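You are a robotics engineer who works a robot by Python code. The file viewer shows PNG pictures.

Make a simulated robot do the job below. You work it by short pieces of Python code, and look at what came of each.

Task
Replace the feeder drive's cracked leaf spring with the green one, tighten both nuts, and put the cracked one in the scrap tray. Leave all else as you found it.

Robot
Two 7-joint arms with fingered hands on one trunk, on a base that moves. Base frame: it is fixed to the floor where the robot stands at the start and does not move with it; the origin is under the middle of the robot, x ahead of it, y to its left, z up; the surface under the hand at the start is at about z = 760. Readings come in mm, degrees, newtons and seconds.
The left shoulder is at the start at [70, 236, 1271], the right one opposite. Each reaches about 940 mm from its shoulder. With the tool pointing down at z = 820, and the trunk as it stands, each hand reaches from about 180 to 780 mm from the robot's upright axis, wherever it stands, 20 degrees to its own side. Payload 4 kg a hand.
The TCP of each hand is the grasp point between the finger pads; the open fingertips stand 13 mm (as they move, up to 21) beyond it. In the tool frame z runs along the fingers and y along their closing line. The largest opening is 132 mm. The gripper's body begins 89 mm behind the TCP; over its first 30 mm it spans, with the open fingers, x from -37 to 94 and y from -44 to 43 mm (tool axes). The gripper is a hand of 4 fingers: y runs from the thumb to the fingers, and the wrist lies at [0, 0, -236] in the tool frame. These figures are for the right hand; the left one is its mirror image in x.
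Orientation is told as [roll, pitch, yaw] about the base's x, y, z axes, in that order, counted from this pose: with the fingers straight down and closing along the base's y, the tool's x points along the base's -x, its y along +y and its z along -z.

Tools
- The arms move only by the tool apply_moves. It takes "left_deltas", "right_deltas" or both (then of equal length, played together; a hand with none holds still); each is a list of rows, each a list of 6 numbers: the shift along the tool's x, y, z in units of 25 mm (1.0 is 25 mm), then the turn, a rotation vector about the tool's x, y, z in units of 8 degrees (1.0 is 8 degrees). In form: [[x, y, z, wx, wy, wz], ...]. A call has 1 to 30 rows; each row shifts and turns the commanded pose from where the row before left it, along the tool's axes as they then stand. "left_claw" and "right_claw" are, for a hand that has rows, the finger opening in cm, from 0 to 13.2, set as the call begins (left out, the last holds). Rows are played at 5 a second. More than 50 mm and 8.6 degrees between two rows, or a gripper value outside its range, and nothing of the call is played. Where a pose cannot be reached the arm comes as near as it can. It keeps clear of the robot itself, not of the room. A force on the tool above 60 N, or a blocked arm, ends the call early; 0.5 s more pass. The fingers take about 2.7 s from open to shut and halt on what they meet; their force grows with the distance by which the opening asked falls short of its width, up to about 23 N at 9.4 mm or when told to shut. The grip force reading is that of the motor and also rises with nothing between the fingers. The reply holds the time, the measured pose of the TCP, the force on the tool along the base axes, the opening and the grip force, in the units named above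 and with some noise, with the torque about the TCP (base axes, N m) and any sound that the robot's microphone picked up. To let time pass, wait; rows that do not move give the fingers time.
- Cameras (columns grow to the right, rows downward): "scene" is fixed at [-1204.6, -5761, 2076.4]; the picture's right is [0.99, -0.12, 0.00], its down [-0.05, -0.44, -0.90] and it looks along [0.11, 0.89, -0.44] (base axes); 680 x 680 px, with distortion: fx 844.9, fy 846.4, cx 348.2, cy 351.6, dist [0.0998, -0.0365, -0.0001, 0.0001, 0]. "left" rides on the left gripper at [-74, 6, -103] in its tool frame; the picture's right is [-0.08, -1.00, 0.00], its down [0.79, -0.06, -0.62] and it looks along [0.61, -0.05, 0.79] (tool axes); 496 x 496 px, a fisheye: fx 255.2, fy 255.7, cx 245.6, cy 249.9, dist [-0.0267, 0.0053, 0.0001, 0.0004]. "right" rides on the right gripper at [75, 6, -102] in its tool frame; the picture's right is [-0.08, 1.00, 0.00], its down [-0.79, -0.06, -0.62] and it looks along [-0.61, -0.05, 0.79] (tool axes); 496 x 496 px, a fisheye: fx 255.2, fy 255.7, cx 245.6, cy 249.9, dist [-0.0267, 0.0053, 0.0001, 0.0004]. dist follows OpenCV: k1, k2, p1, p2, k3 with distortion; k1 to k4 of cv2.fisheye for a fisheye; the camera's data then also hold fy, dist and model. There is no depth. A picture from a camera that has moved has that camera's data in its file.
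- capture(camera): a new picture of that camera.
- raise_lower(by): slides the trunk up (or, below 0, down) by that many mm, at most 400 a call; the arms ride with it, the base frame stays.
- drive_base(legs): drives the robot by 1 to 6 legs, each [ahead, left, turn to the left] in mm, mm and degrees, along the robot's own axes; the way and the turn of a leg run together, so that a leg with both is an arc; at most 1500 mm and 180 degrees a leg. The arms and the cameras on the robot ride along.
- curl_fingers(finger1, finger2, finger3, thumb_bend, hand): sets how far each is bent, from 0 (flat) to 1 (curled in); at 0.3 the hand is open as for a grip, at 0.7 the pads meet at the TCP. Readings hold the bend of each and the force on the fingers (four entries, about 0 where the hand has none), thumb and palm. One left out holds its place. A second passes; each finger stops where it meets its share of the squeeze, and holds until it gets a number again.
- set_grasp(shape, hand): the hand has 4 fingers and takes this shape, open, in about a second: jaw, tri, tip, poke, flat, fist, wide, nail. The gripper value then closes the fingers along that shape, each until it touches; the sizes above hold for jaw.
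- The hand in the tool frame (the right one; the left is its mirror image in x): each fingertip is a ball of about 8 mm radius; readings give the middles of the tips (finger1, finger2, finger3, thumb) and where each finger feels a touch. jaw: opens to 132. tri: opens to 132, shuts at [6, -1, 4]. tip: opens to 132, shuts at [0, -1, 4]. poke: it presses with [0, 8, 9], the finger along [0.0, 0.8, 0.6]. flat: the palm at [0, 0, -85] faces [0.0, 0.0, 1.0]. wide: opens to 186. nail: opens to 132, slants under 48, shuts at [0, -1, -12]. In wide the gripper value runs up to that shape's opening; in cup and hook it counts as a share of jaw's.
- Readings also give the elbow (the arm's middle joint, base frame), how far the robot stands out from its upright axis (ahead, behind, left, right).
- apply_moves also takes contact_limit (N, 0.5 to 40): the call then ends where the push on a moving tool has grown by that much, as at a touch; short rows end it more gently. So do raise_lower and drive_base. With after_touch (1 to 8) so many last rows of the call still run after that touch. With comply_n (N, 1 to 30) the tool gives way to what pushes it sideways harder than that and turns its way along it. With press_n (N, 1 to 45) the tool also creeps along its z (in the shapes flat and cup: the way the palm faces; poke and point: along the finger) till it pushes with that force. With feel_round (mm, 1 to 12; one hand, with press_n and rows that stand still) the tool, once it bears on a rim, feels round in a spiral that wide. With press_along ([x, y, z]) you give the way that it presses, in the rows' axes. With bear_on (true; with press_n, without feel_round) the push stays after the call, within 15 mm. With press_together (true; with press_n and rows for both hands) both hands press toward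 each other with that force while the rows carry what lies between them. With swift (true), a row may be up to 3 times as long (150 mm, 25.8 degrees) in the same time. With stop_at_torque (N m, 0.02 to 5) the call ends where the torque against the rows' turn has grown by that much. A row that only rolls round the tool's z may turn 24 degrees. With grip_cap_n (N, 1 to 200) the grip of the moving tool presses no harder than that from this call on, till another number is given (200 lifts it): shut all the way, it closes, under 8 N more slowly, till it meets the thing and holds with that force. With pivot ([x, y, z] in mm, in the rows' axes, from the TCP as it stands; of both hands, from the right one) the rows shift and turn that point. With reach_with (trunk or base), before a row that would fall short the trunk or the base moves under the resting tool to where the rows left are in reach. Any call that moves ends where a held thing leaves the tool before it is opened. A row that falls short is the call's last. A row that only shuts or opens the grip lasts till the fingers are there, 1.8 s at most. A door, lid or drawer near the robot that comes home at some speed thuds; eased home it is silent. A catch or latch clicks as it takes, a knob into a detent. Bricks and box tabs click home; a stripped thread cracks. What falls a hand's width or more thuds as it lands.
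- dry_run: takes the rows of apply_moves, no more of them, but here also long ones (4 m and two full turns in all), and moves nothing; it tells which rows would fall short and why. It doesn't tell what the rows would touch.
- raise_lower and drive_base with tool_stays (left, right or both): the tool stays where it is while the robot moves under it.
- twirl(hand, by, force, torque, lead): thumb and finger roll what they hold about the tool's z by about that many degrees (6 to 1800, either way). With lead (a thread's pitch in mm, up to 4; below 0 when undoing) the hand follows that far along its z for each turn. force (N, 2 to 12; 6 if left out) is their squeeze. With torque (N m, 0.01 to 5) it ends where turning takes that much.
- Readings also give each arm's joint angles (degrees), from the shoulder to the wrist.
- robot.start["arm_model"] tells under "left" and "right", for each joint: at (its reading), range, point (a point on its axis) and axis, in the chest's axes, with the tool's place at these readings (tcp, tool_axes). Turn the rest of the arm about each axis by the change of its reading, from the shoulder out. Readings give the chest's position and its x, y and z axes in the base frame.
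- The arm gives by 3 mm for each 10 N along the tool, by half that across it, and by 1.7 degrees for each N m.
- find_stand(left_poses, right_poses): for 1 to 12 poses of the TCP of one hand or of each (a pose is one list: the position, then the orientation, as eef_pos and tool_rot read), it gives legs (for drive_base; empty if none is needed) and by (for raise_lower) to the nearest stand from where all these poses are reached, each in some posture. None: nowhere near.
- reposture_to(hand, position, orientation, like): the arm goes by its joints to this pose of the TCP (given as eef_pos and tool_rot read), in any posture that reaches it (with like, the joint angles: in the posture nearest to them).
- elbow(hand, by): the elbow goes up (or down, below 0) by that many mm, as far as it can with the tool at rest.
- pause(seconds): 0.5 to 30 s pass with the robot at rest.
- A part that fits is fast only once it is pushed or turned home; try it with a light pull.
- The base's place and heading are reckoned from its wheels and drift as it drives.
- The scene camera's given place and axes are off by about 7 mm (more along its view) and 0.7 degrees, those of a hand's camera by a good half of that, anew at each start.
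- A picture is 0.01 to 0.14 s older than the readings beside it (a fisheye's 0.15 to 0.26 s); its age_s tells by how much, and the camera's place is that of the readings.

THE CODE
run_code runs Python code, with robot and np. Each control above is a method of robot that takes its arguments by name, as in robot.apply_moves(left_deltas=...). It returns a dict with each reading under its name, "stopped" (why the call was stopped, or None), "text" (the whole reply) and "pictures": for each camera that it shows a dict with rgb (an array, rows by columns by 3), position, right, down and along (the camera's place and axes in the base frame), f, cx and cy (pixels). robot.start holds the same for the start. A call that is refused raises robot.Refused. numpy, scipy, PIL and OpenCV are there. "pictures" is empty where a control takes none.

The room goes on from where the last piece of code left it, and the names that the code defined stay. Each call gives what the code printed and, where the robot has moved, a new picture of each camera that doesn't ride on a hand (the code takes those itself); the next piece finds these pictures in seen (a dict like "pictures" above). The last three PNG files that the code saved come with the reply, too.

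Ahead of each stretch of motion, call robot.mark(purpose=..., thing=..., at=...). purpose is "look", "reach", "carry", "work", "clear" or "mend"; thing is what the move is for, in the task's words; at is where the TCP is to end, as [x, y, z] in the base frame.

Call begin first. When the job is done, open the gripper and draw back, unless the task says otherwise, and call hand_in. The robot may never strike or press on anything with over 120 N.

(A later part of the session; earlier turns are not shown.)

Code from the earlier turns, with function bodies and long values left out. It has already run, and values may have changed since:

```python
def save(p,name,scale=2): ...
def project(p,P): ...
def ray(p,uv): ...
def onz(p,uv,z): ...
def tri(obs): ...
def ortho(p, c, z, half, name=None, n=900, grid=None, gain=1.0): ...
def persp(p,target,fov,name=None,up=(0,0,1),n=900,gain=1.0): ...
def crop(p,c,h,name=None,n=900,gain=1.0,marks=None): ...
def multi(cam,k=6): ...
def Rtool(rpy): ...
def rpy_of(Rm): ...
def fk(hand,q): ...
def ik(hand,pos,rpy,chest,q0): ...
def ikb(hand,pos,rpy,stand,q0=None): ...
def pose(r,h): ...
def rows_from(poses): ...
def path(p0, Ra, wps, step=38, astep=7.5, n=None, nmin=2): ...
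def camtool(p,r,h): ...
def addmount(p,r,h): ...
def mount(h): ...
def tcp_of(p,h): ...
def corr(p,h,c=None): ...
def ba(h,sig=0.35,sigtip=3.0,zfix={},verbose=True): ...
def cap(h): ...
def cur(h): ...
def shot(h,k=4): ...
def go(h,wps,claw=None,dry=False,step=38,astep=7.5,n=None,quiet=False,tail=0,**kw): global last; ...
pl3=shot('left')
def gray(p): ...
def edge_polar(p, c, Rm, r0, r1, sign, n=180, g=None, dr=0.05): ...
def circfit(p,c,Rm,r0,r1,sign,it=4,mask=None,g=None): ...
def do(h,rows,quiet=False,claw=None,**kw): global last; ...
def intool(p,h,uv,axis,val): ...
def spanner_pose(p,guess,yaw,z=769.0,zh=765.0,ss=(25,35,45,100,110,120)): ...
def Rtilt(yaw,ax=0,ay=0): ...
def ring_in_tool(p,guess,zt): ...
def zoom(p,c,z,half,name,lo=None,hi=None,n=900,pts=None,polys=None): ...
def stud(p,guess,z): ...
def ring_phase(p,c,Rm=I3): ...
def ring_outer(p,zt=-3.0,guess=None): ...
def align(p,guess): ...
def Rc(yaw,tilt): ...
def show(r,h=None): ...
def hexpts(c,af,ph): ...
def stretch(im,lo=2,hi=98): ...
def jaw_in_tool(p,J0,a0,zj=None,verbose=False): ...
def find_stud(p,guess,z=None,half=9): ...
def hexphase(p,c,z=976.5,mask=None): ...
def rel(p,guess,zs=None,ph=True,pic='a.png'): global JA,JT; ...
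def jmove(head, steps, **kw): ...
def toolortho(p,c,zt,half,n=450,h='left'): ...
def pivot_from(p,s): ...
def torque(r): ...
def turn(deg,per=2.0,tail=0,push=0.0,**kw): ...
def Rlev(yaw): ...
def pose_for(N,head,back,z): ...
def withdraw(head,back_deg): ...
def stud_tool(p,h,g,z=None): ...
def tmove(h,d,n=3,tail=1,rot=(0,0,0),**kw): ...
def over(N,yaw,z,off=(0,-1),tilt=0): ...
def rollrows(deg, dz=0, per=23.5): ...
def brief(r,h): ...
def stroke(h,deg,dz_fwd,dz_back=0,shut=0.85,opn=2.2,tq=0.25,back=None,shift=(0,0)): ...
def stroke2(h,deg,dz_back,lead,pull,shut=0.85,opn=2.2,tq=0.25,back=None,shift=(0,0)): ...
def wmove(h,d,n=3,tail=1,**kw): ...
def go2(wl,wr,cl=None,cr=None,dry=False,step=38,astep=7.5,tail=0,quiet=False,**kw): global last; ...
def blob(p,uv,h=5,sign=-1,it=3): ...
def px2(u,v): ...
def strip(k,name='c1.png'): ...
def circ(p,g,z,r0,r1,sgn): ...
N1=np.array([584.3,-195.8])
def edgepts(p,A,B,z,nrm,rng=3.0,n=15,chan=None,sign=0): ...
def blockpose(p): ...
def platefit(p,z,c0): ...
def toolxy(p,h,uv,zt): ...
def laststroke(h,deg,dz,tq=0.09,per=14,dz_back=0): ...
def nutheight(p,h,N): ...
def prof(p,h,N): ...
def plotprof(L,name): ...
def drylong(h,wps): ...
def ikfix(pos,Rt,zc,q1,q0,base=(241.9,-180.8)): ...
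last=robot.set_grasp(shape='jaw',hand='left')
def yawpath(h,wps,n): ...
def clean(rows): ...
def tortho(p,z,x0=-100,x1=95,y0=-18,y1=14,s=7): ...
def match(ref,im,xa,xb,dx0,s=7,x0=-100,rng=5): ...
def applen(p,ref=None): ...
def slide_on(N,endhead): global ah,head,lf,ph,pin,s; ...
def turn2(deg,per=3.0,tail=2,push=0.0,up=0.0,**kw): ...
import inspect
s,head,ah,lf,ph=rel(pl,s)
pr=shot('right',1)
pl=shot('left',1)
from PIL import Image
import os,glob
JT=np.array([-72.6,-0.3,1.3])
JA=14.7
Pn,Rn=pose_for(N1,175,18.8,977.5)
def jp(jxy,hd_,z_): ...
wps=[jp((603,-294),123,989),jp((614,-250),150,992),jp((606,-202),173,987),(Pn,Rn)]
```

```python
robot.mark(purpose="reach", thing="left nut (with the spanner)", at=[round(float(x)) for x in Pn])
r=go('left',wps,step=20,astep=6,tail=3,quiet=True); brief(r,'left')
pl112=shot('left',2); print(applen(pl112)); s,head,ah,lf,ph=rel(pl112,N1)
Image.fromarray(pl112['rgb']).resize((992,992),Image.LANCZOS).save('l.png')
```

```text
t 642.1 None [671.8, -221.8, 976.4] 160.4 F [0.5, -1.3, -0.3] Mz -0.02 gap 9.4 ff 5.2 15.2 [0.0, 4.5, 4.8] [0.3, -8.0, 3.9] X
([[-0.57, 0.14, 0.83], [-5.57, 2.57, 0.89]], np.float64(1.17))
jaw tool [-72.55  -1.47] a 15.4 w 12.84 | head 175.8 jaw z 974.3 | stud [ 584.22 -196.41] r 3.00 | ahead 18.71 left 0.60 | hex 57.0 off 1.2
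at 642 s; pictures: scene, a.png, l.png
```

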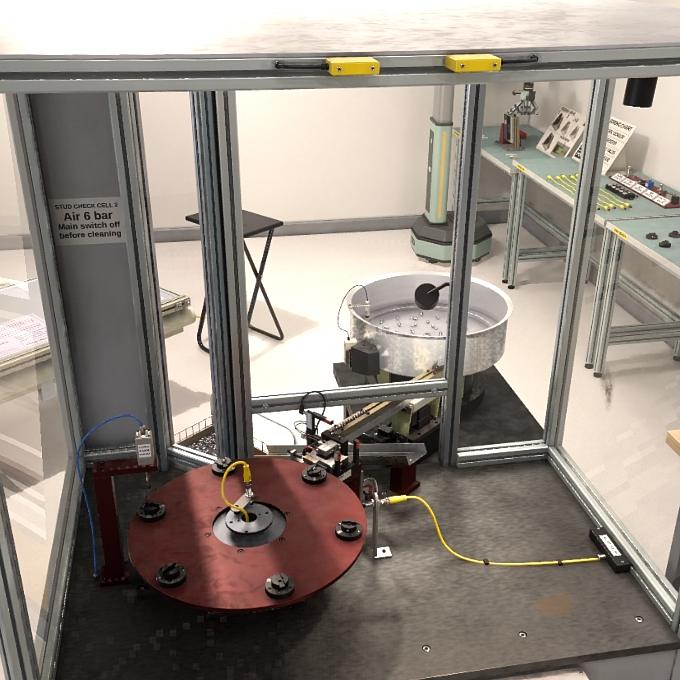

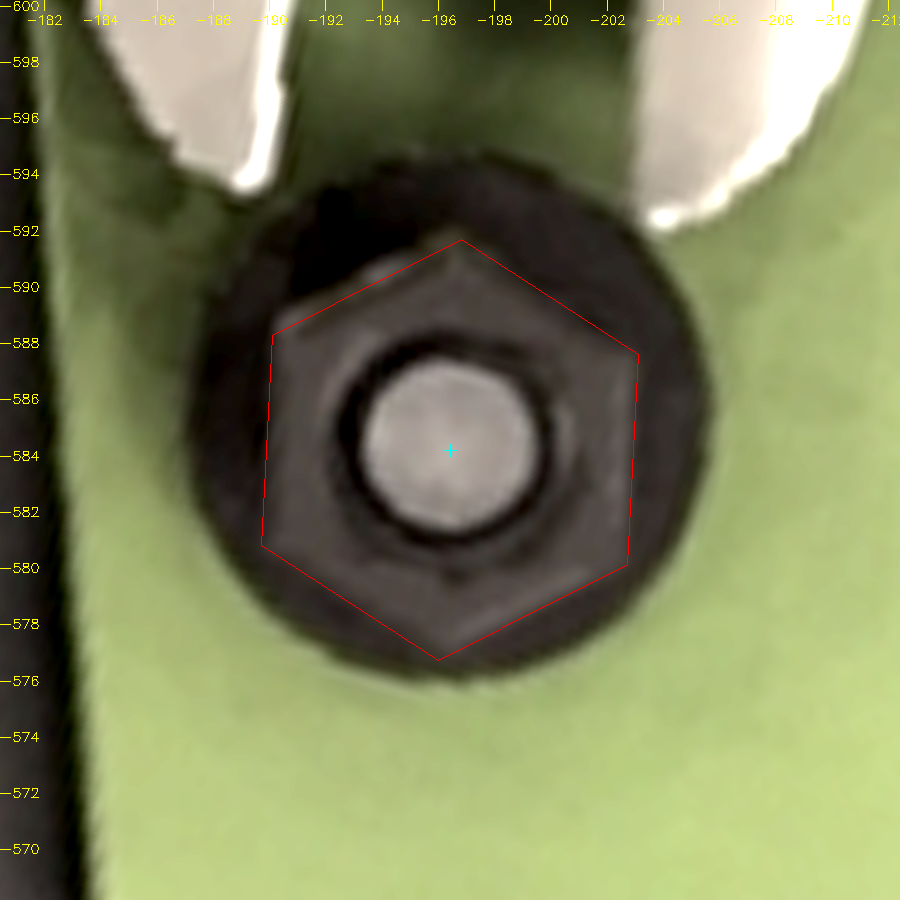

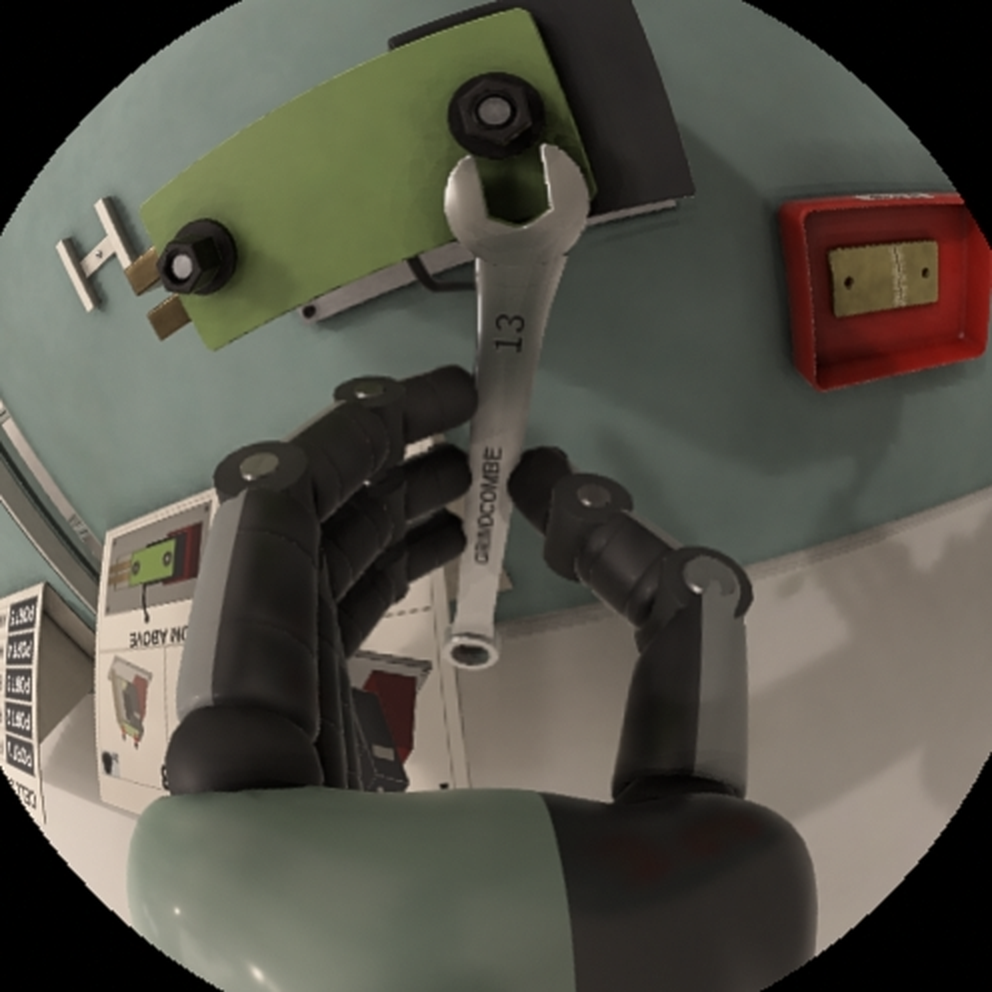

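```python
robot.mark(purpose="work", thing="left nut (final pull with the spanner)", at=[651,-228,977])
r=slide_on(N1,None)
if not r['stopped'] and ah<2.8:
    r,T=turn2(-6,per=2.0,tail=3,push=0.3,up=0.5,contact_limit=5)
    pl113=shot('left',2); s,head,ah,lf,ph=rel(pl113,s)
```

```text
t 643.9 stopped stopped in row 7 (left hand): the force on the tool changed by as much as was asked; the commanded pose now lies on the row's line, as far along as the tool got
left [659.6, -220.7, 975.4] [3.1, -0.1, 160.5] F [0.4, 0.0, -1.5] M [0.0, 0.0, 0.05] gap 9.4 grip 17.1 jaw
   ff [6.0, 5.3, 4.2, 0.0, 15.1, 0.0] tips [[-22.9, 11.5, 5.5], [0.3, 11.2, 4.9], [22.4, 11.9, 5.7], [-0.7, -14.7, 3.1]] touch [[-23.6, 4.8, 4.9], [0.2, 5.5, 5.0], [22.8, 6.1, 4.6], [0.2, -8.6, 3.5]]
   cur [ 658.13 -221.37  975.34] [  3.11  -0.18 160.42]
([[-0.57, 0.71, 0.83], [-5.29, 2.14, 0.9]], np.float64(1.36))
jaw tool [-72.64  -0.85] a 15.8 w 13.28 | head 176.2 jaw z 974.2 | stud [ 584.73 -195.83] r 2.97 | ahead 5.25 left -0.11 | hex 55.0 off -1.2
at 644 s; pictures: scene, b.png
```

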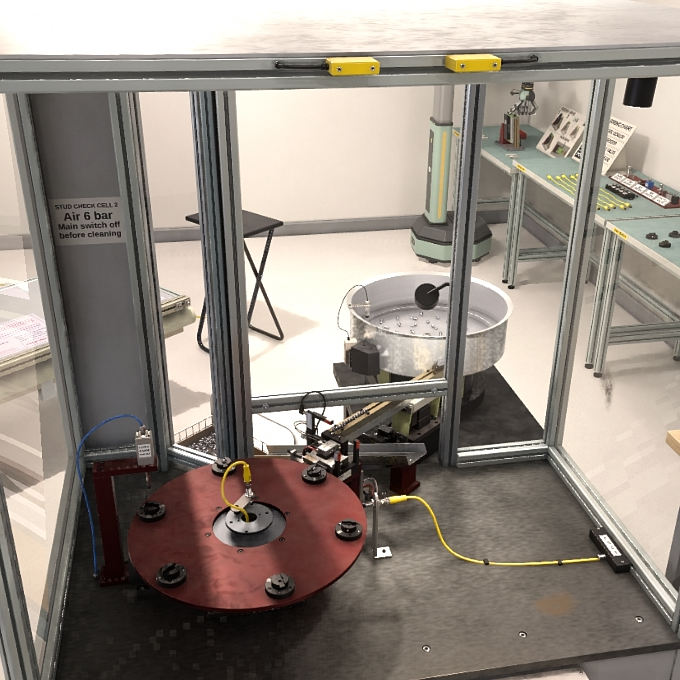

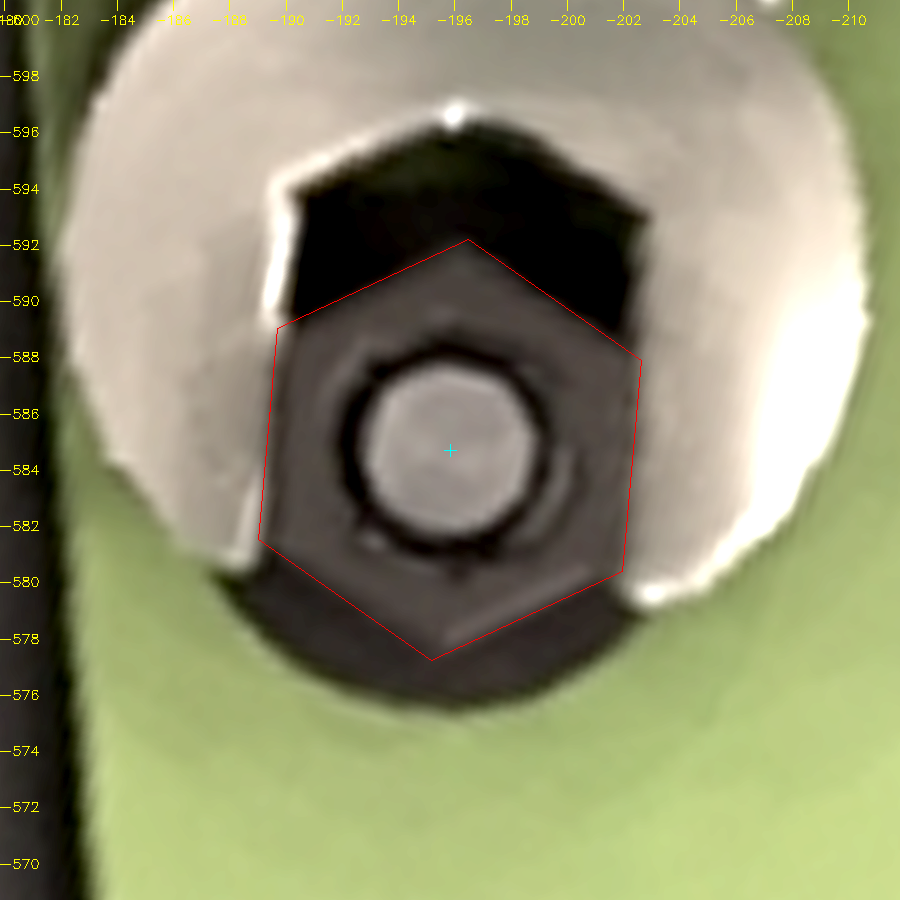

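```python
pl=shot('left',2); s,head,ah,lf,ph=rel(pl,s,pic=None)
a_=max(0,ah-1.6)
r=jmove(head,[(a_/2,0,0.3),(a_/2,0,0.3)],contact_limit=6,quiet=True); brief(r,'left')
if not r['stopped']:
    r,T=turn2(-6,per=2.0,tail=3,push=0.3,up=0.5,contact_limit=5)
pl113=shot('left',2); s,head,ah,lf,ph=rel(pl113,s)
```

```text
jaw tool [-72.64  -0.86] a 15.9 w 13.28 | head 176.3 jaw z 974.2 | stud [ 584.72 -195.83] r 2.97 | ahead 5.26 left -0.11 | hex 55.0 off -1.3
 t 644.8 None [654.0, -222.1, 975.8] 160.5 F [1.8, -0.3, -1.2] Mz 0.01 gap 9.4 ff 5.1 15.6 [0.0, 4.8, 4.8] [0.6, -8.1, 4.2] X
t 646.2 yaw 154.3 z 976.8 T 0.33 Frad 0.5 F [2.0, 3.0, -0.3] ff [6.0, 4.1, 3.8, 0.0, 17.7, 0.0] gap 9.4 | None []
jaw tool [-72.78   0.28] a 15.7 w 13.20 | head 170.1 jaw z 975.9 | stud [ 586.32 -196.51] r 2.99 | ahead 1.72 left -0.08 | hex 53.0 off 2.9
at 646 s; pictures: scene, a.png
```

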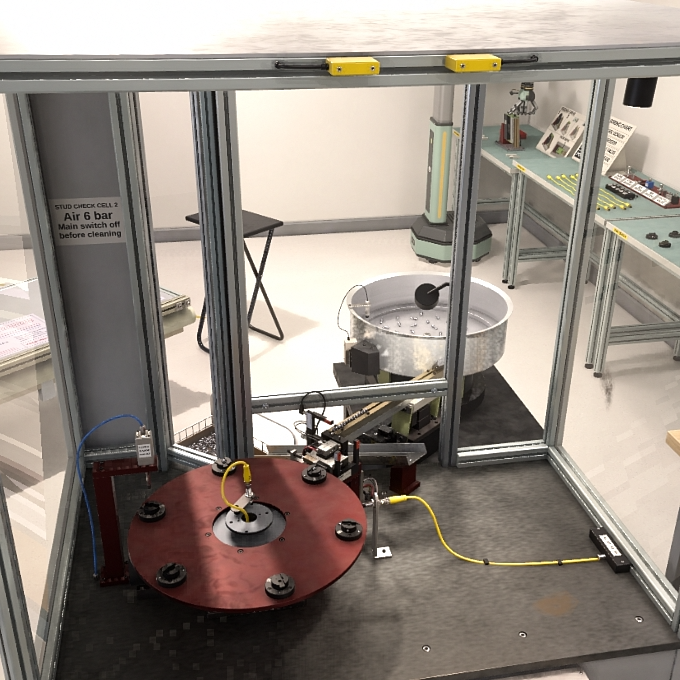

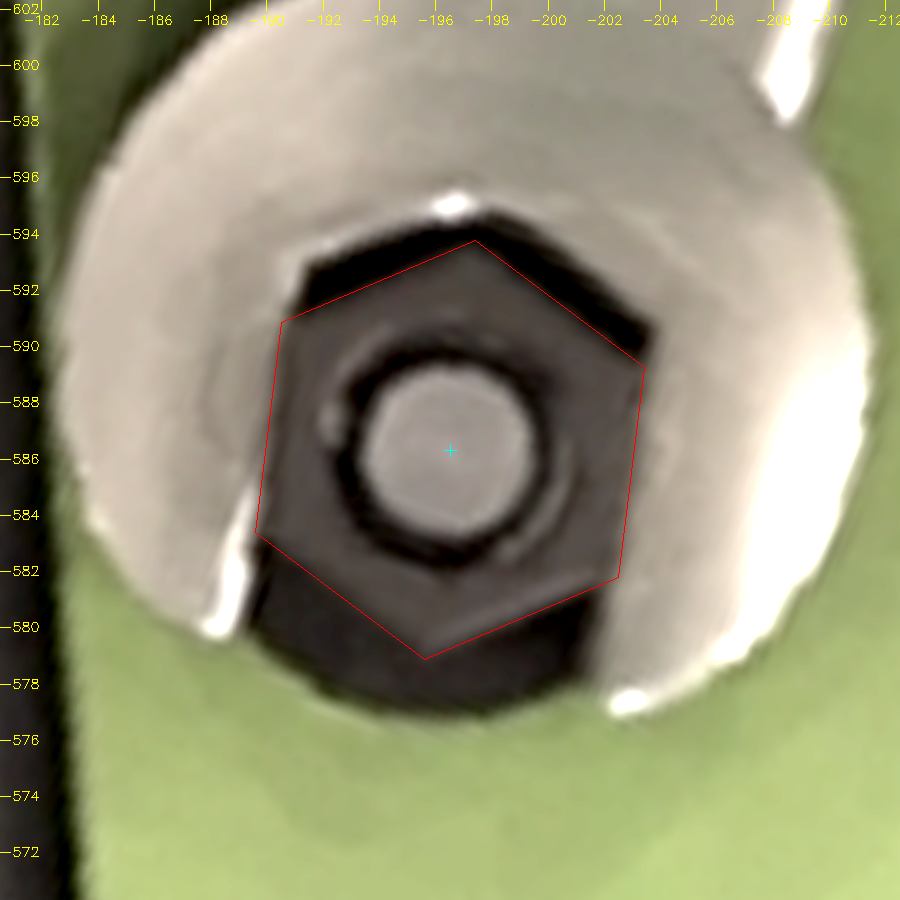

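```python
r,T=turn2(-5,per=1.7,tail=3,push=0.2,up=0.0,contact_limit=3.5)
pl114=shot('left',2); print(applen(pl114)); s,head,ah,lf,ph=rel(pl114,s)
```

```text
t 647.6 yaw 149.5 z 977.6 T 0.34 Frad 1.6 F [3.2, 2.2, -1.0] ff [6.3, 4.1, 3.9, 0.1, 18.1, 0.0] gap 9.8 | None []
([[-0.43, 2.14, 0.72], [-1.86, -0.14, 0.79]], np.float64(3.55))
jaw tool [-72.61   0.79] a 15.6 w 13.24 | head 165.0 jaw z 975.6 | stud [ 585.31 -195.67] r 3.01 | ahead 1.74 left -0.07 | hex 47.5 off 2.5
at 648 s; pictures: scene, a.png
```

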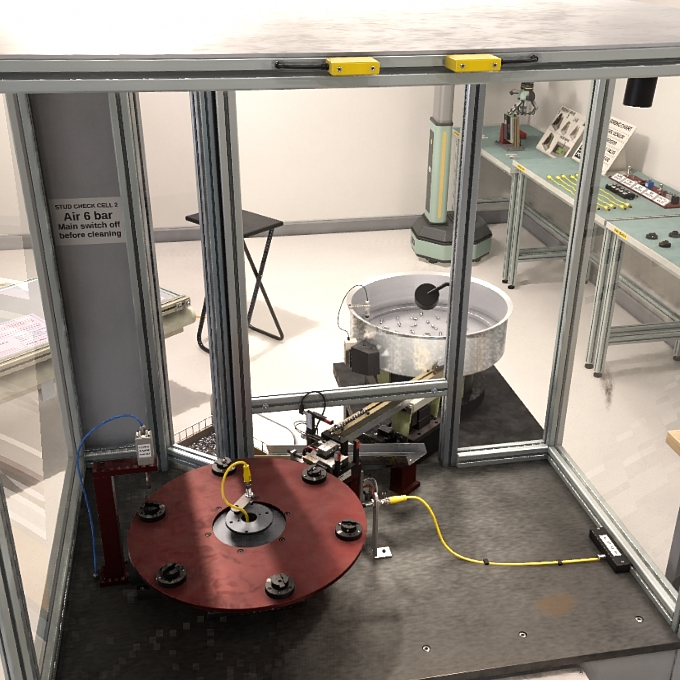

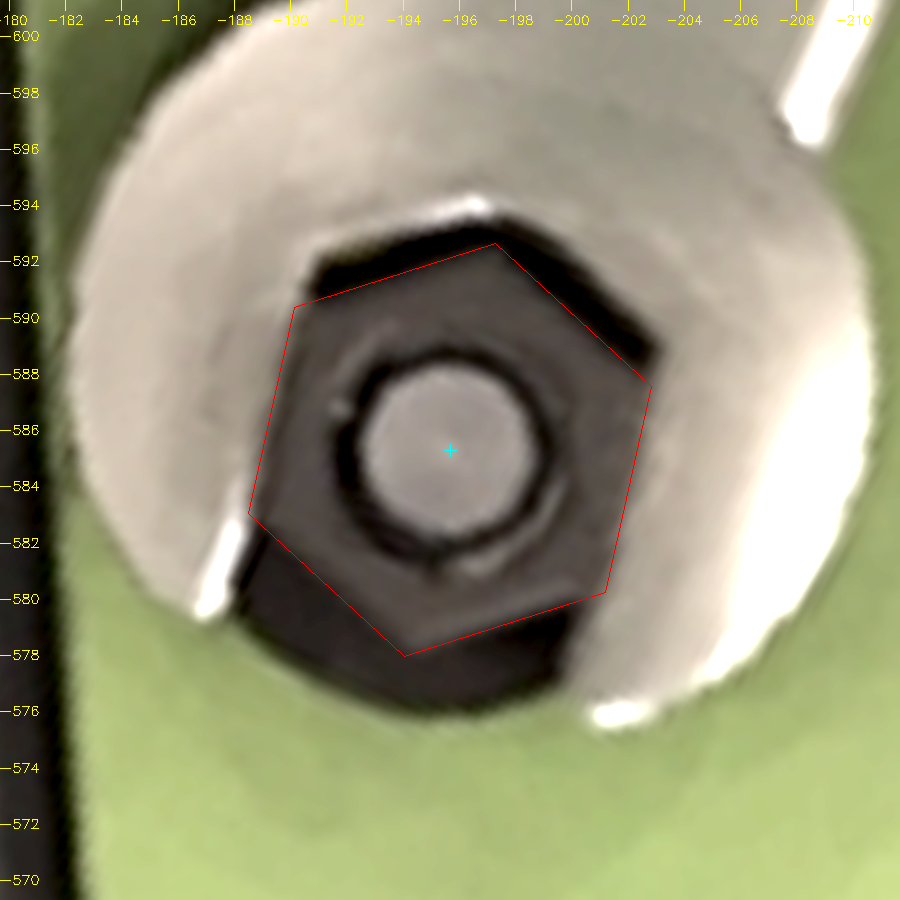

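```python
r,T=turn2(-10,per=2.5,tail=3,push=0.2,up=0.0,contact_limit=3.0)
print(r.get('left_mean force'),r['left_moment'],r['left_touch'])
pl115=shot('left',2); print(applen(pl115)); s,head,ah,lf,ph=rel(pl115,s)
Image.fromarray(pl115['rgb']).resize((992,992),Image.LANCZOS).save('l.png')
```

```text
t 649.2 yaw 139.6 z 975.8 T 0.46 Frad 2.2 F [4.7, 2.1, -1.0] ff [6.8, 4.0, 3.3, 0.0, 18.0, 0.0] gap 9.2 | None []
[4.28, 1.85, -1.35] [0.0, 0.0, 0.11] [[-23.1, 5.5, 4.3], [-0.4, 5.3, 5.2], [23.7, 5.0, 4.9], [0.2, -7.7, 3.8]]
([[-0.29, 2.57, 0.68], [-2.57, -0.86, 0.72]], np.float64(2.98))
jaw tool [-72.5    1.35] a 17.0 w 13.20 | head 156.6 jaw z 976.9 | stud [ 583.15 -196.62] r 3.05 | ahead 1.63 left -0.05 | hex 38.0 off 1.4
at 649 s; pictures: scene, a.png, l.png
```

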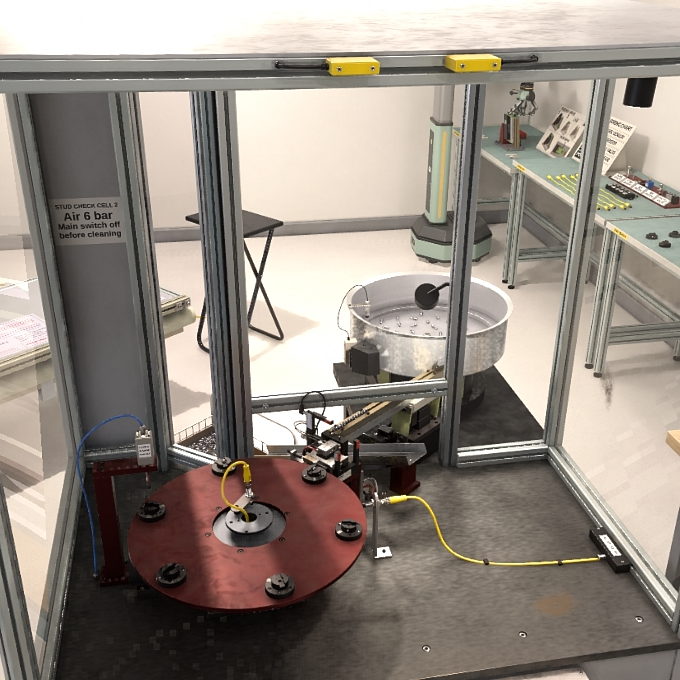

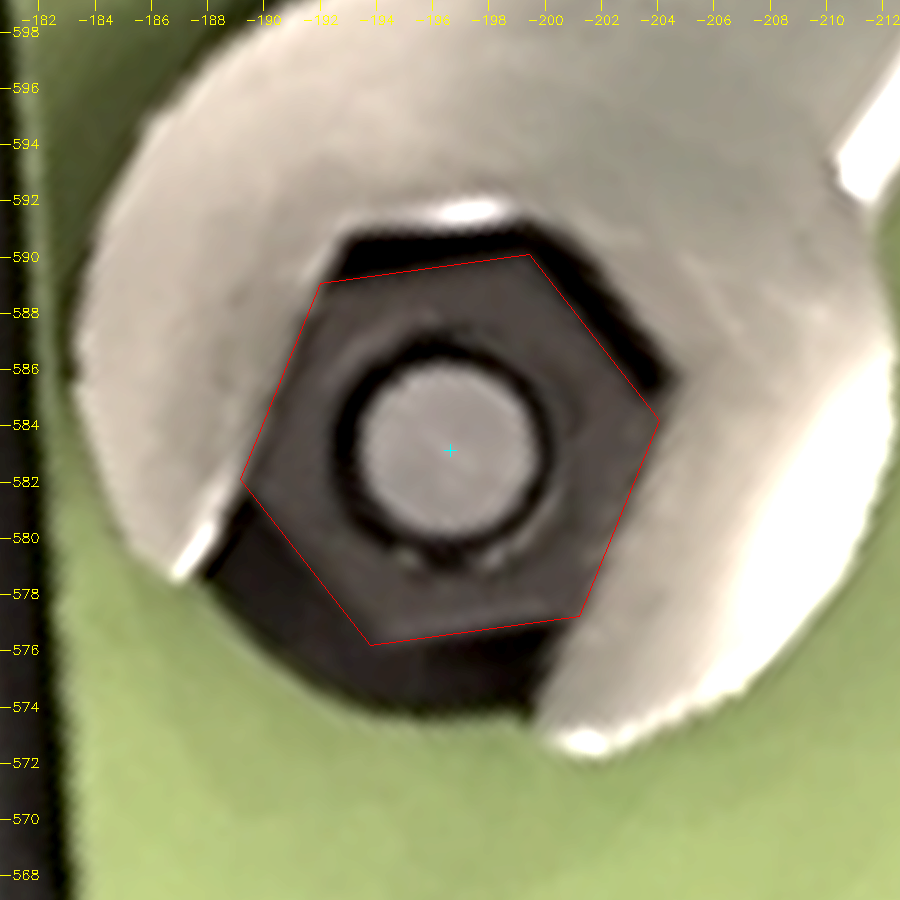

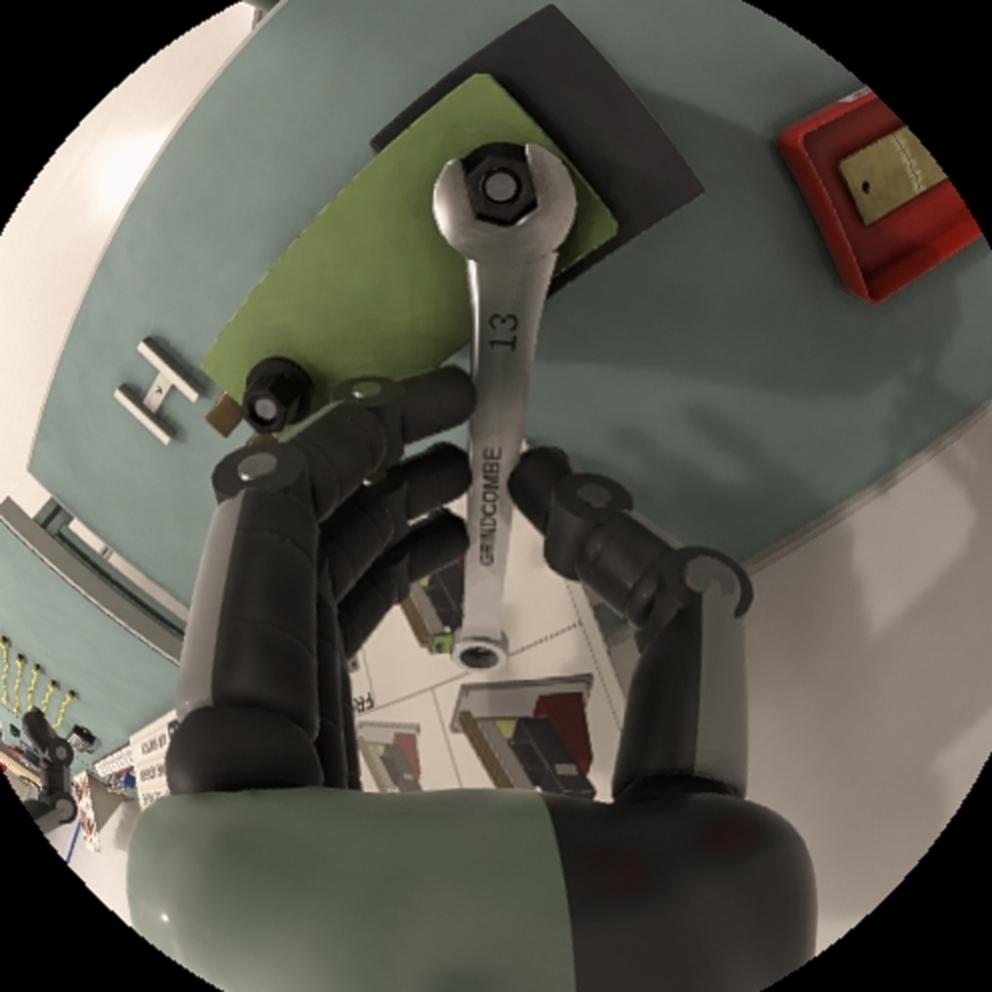

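```python
t,Rm=cur('left'); print(t,last['chest position'])
W=[((672,-238,985),Rlev(147)),((715,-130,985),Rlev(175)),((775,60,945),Rlev(228)),((835,200,910),Rlev(268)),((886,258,900),Rlev(274))]
d=go('left',W,dry=True,step=26,astep=6)
print({k:v for k,v in d.items() if k not in('text','pictures')})
W2=W[:-1]+[((886,258,881),Rlev(274))]
d=go('left',W2,dry=True,step=26,astep=6)
fs=robot.find_stand(left_poses=[[886,258,776]+[float(x) for x in rpy_of(Rlev(274))]]); print(fs['text'])
save(pl3,'s.png') if False else None
```

```text
[ 640.71 -243.26  978.3 ] [246.4, -184.0, 1364.0]
27 rows every row is in reach
left fingertips at the last pose, as now bent (base frame): [[900.0, 233.0, 891.0], [899.0, 256.0, 891.0], [897.0, 279.0, 891.0], [872.0, 255.0, 892.0]]
{'stopped': None, 'every row is in reach': '', 'left fingertips at the last pose, as now bent (base frame)': [[900.0, 233.0, 891.0], [899.0, 256.0, 891.0], [897.0, 279.0, 891.0], [872.0, 255.0, 892.0]]}
27 rows every row is in reach
left fingertips at the last pose, as now bent (base frame): [[900.0, 233.0, 872.0], [899.0, 256.0, 872.0], [897.0, 279.0, 872.0], [873.0, 254.0, 873.0]]
legs: [[75.0, 75.0, 0.0]]
by: -100.0
at 649 s; pictures: scene
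```

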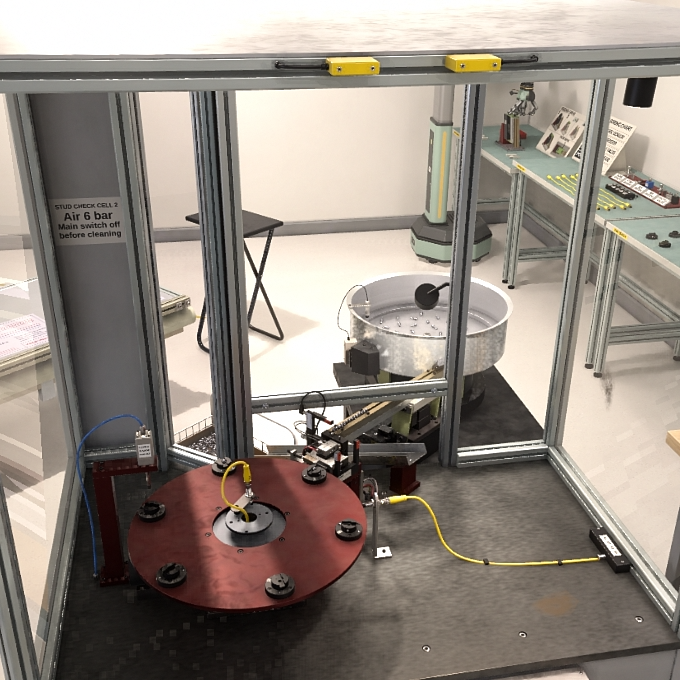

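```python
robot.mark(purpose="clear", thing="left nut", at=[660,-246,978])
r=withdraw(head,4.0)
if not r['stopped']:
    t,Rm=cur('left'); print(t,rpy_of(Rm))
    W=[((690,-235,982),Rlev(152)),((750,-125,965),Rlev(183)),((820,60,915),Rlev(234)),((866,205,880),Rlev(268)),((886,258,870),Rlev(274))]
    d=go('left',W,dry=True,step=24,astep=6)
    if 'every row is in reach' in d['text']:
        robot.mark(purpose="carry", thing="spanner (back to its place on the bench)", at=[886,258,776])
        r=go('left',W,step=24,astep=6,tail=1,quiet=True); brief(r,'left'); print(r['chest position'],r['left_joint angles'])
pl116=shot('left',2); print(applen(pl116))
Image.fromarray(pl116['rgb']).resize((992,992),Image.LANCZOS).save('l.png')
```

```text
None 9.2 [-0.8, 0.2, -0.4]
[ 659.79 -246.31  977.32] [  2.92   0.12 143.09]
27 rows every row is in reach
left fingertips at the last pose, as now bent (base frame): [[897.0, 237.0, 865.0], [895.0, 260.0, 864.0], [895.0, 283.0, 865.0], [869.0, 258.0, 866.0]]
 t 657.4 None [881.0, 258.1, 869.2] -85.8 F [-0.4, -0.3, -0.4] Mz -0.01 gap 9.6 ff 5.1 15.5 [0.6, 4.2, 5.2] [0.3, -9.0, 3.8] X
[245.3, -181.8, 1360.3] [80.4, 36.3, -113.5, 44.6, -60.3, 13.5, 108.2]
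([[-0.29, -0.71, 0.46], [-6.57, 3.86, 0.81]], np.float64(0.31))
at 657 s; pictures: scene, l.png
```

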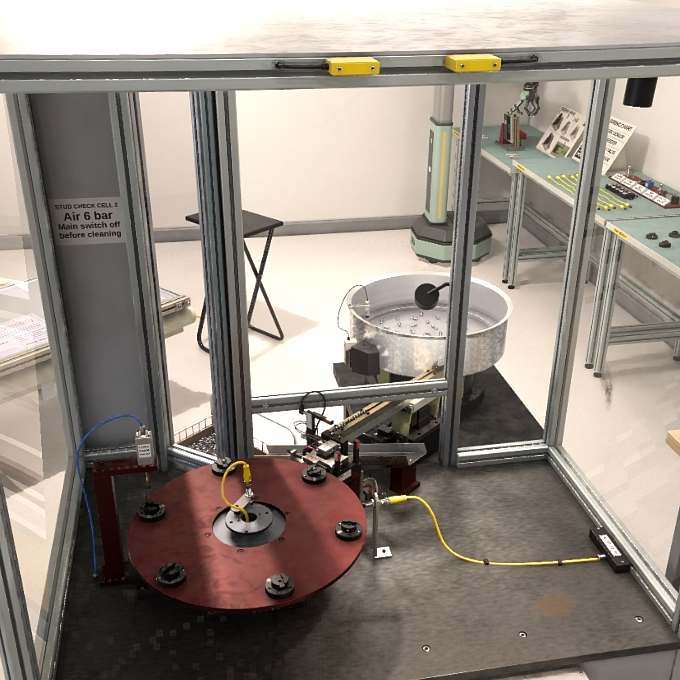

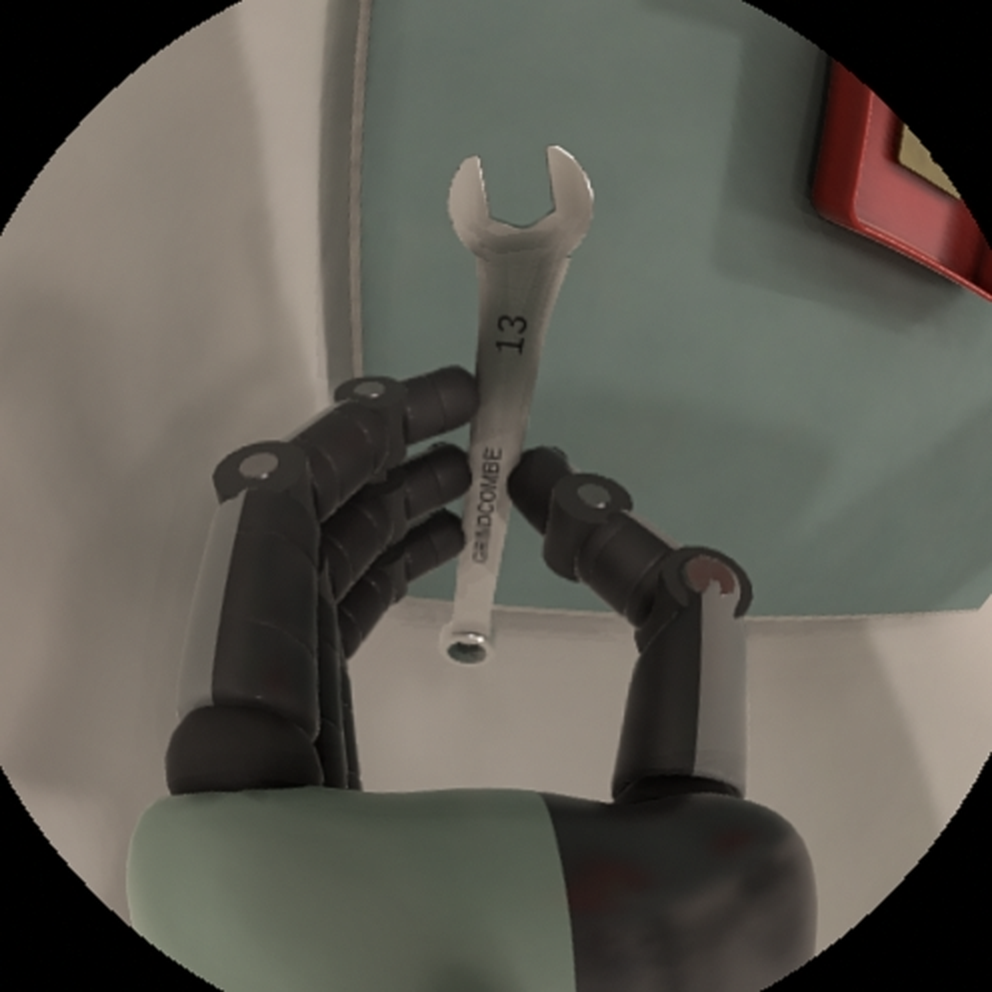

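```python
r=robot.raise_lower(by=-85,contact_limit=6); last=r; brief(r,'left'); print(r['chest position'],r['right_eef_pos'])
if not r['stopped']:
    t,Rm=cur('left'); dz=t[2]-773.0; print('to go',dz)
    n_=max(2,int(np.ceil(dz/2.5)))
    r=wmove('left',[1.0,0,-dz],n_,tail=1,contact_limit=2.5,quiet=True); brief(r,'left')
pl117=shot('left',2); print(applen(pl117))
Image.fromarray(pl117['rgb']).resize((992,992),Image.LANCZOS).save('l.png')
```

```text
t 663.2 None [883.1, 259.6, 785.7] -85.8 F [0.8, -0.1, -0.6] Mz -0.01 gap 9.7 ff 5.3 16.0 [-0.1, 4.6, 5.0] [0.7, -8.5, 4.0] X
[244.3, -182.6, 1282.0] [573.3, -530.7, 934.9]
to go 12.119150203710205
 t 664.9 stopped in row 6 (left hand): the force on the tool changed by as much as was asked; the commanded pose now lies on the row's line, as far along as the tool got [883.6, 260.0, 776.2] -85.9 F [-0.3, 0.3, -1.2] Mz 0.01 gap 10.0 ff 5.4 16.5 [-0.8, 5.9, 4.9] [0.0, -7.6, 4.0] X
([[-0.57, 0.29, 0.95], [-6.0, 2.71, 0.95]], np.float64(0.88))
at 665 s; pictures: scene, l.png
```

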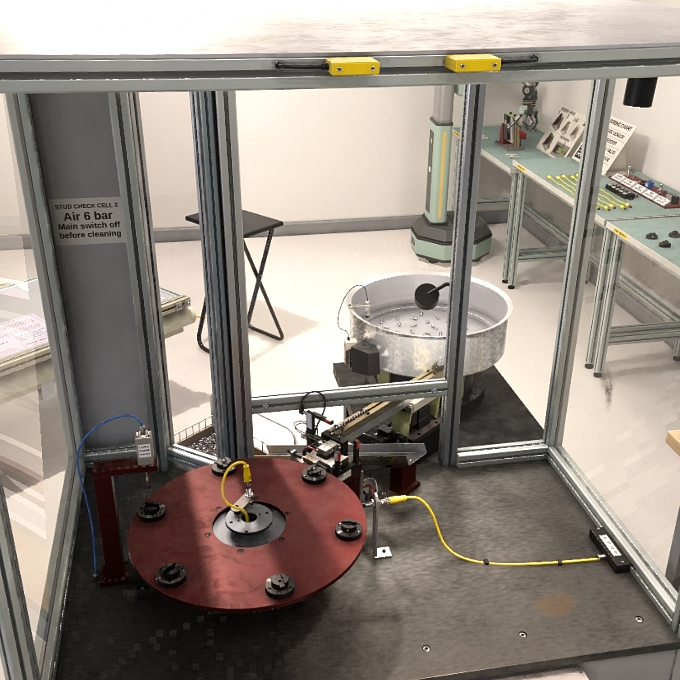

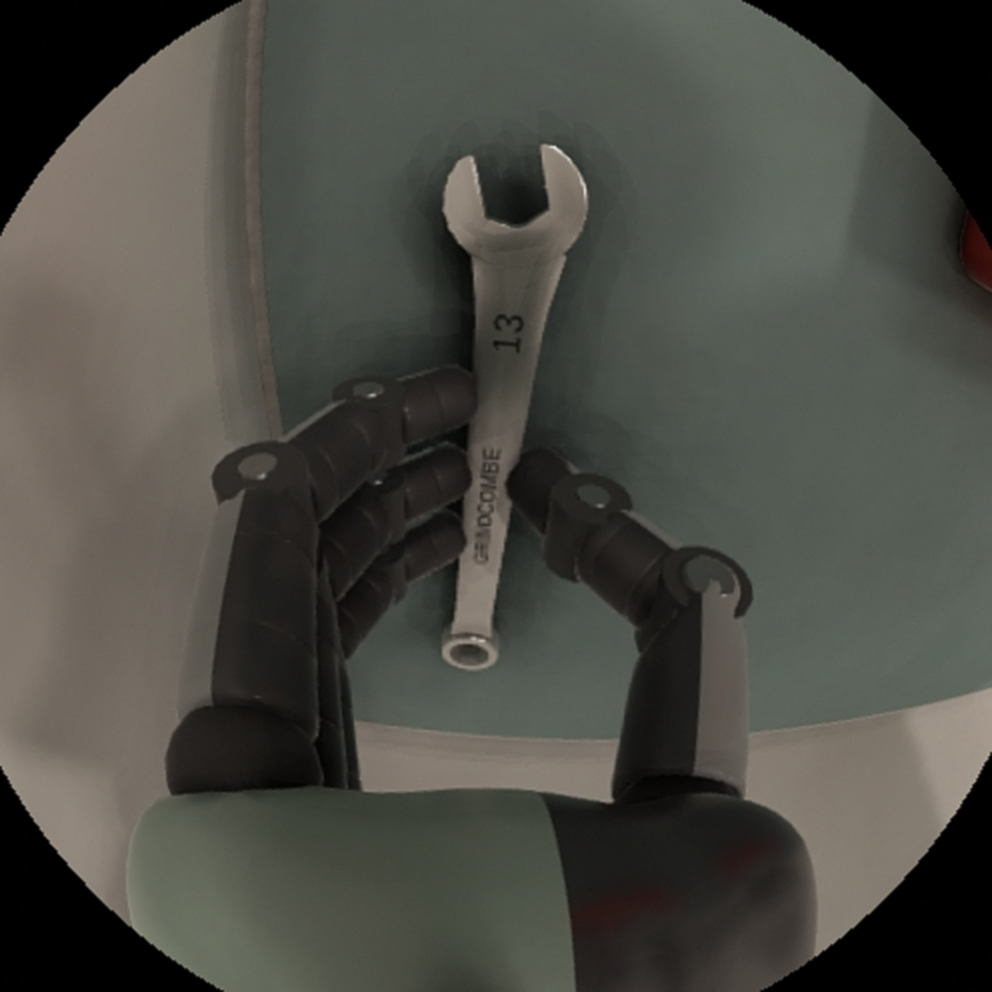

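```python
robot.mark(purpose="clear", thing="spanner", at=[868,258,850])
t,Rm=cur('left')
steps=[(0,0,1.0),(0,0,2),(0,0,2.5),(0,0,3),(0,0,7),(-2,0,14),(-5,0,20),(-6,0,16),(-3,0,8),(0,0,0)]
rows=[list(Rm.T@np.array(s_)/25)+[0,0,0] for s_ in steps]
r=do('left',rows,claw=3.2,quiet=True); brief(r,'left')
pl118=shot('left',2)
Image.fromarray(pl118['rgb']).resize((992,992),Image.LANCZOS).save('l.png')
ortho(pl118,(886,258),764,130,'a.png',n=800,grid=20)
```

```text
t 667.2 None [866.0, 261.4, 849.8] -85.7 F [-0.2, 0.5, 1.2] Mz -0.02 gap 30.8 ff 0.1 0.2 None None 
at 667 s; pictures: scene, l.png, a.png
```

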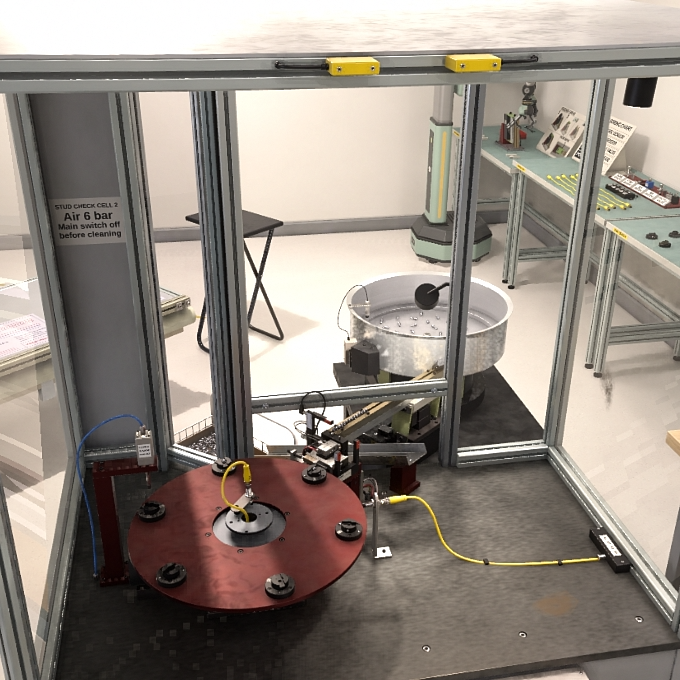

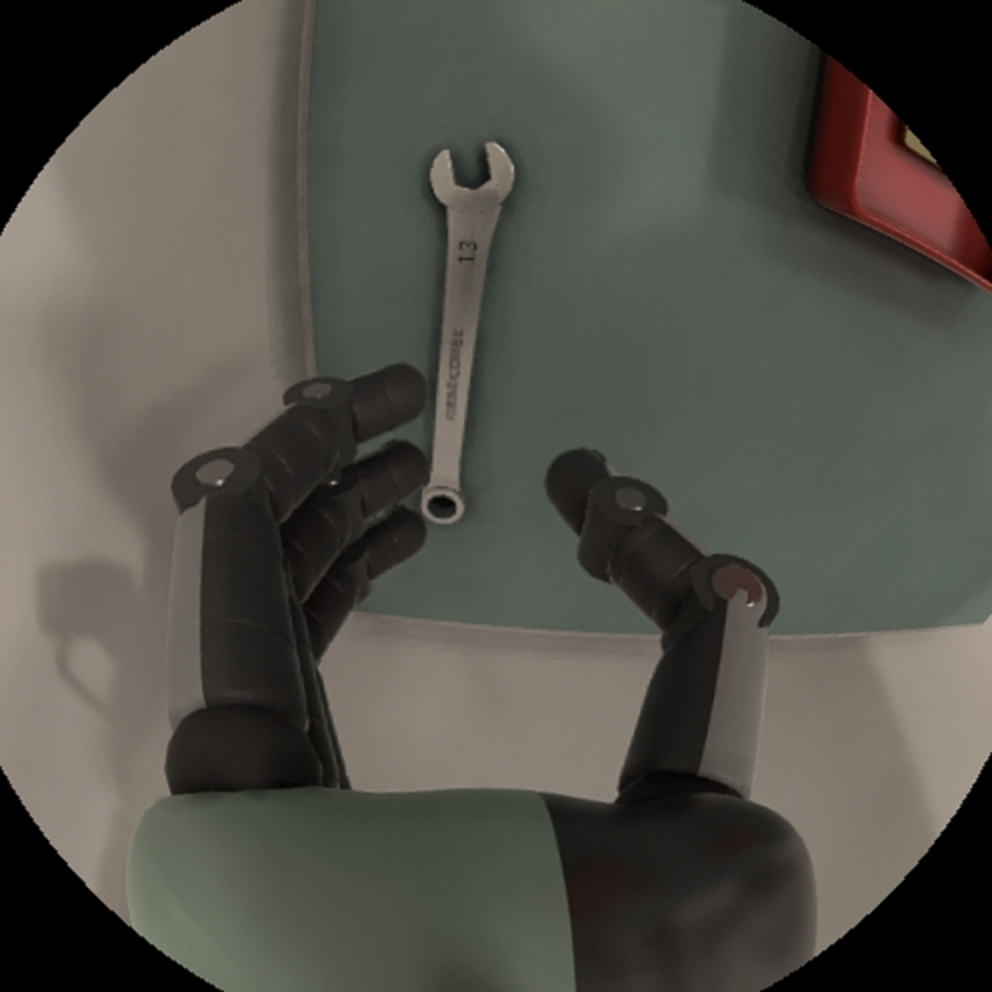

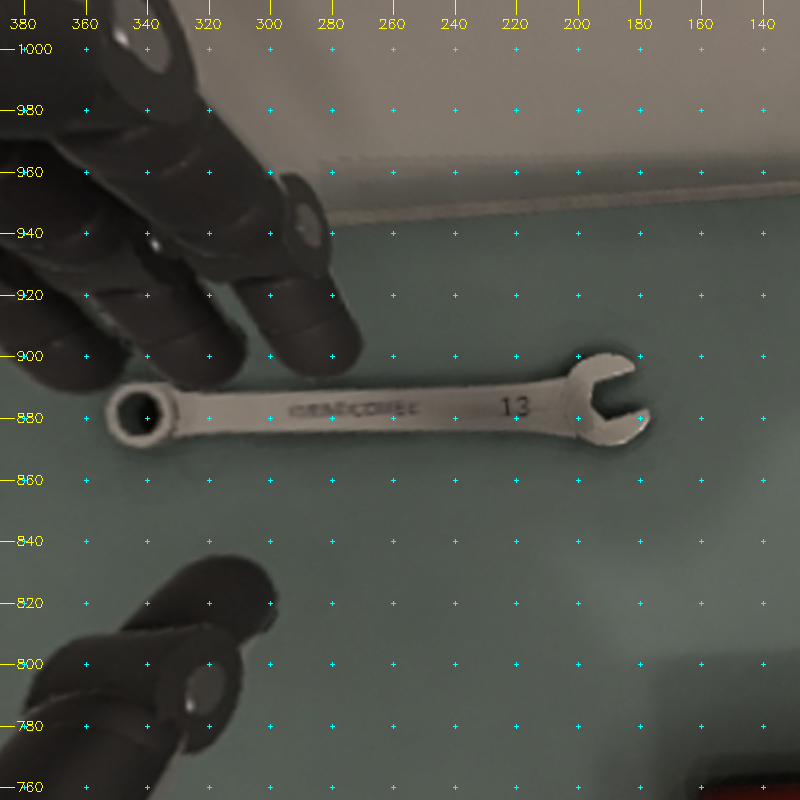

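```python
W=[((780,225,905),Rlev(250)),((640,150,980),Rlev(195))]
d=go('left',W,dry=True)
if 'every row is in reach' in d['text']:
    robot.mark(purpose="clear", thing="spanner and bench", at=[640,150,980])
    r=go('left',W,claw=8.0,tail=2,quiet=True); brief(r,'left')
pl119=shot('left',2); pr119=shot('right',2)
Image.fromarray(pl119['rgb']).resize((992,992),Image.LANCZOS).save('l.png')
Image.fromarray(pr119['rgb']).resize((992,992),Image.LANCZOS).save('r.png')
sc=robot.capture(camera='scene')['pictures']['scene']
Image.fromarray(sc['rgb'][70:200,460:640]).resize((1080,780),Image.LANCZOS).save('s.png')
```

```text
13 rows every row is in reach
left fingertips at the last pose, as now bent (base frame): [[625.0, 117.0, 975.0], [647.0, 123.0, 974.0], [669.0, 129.0, 975.0], [634.0, 170.0, 973.0]]
 t 670.8 None [641.5, 148.4, 980.2] -165.1 F [0.7, 0.3, 0.9] Mz 0.0 gap 78.7 ff 0.1 0.0 None None
at 671 s; pictures: scene, l.png, r.png, s.png
```

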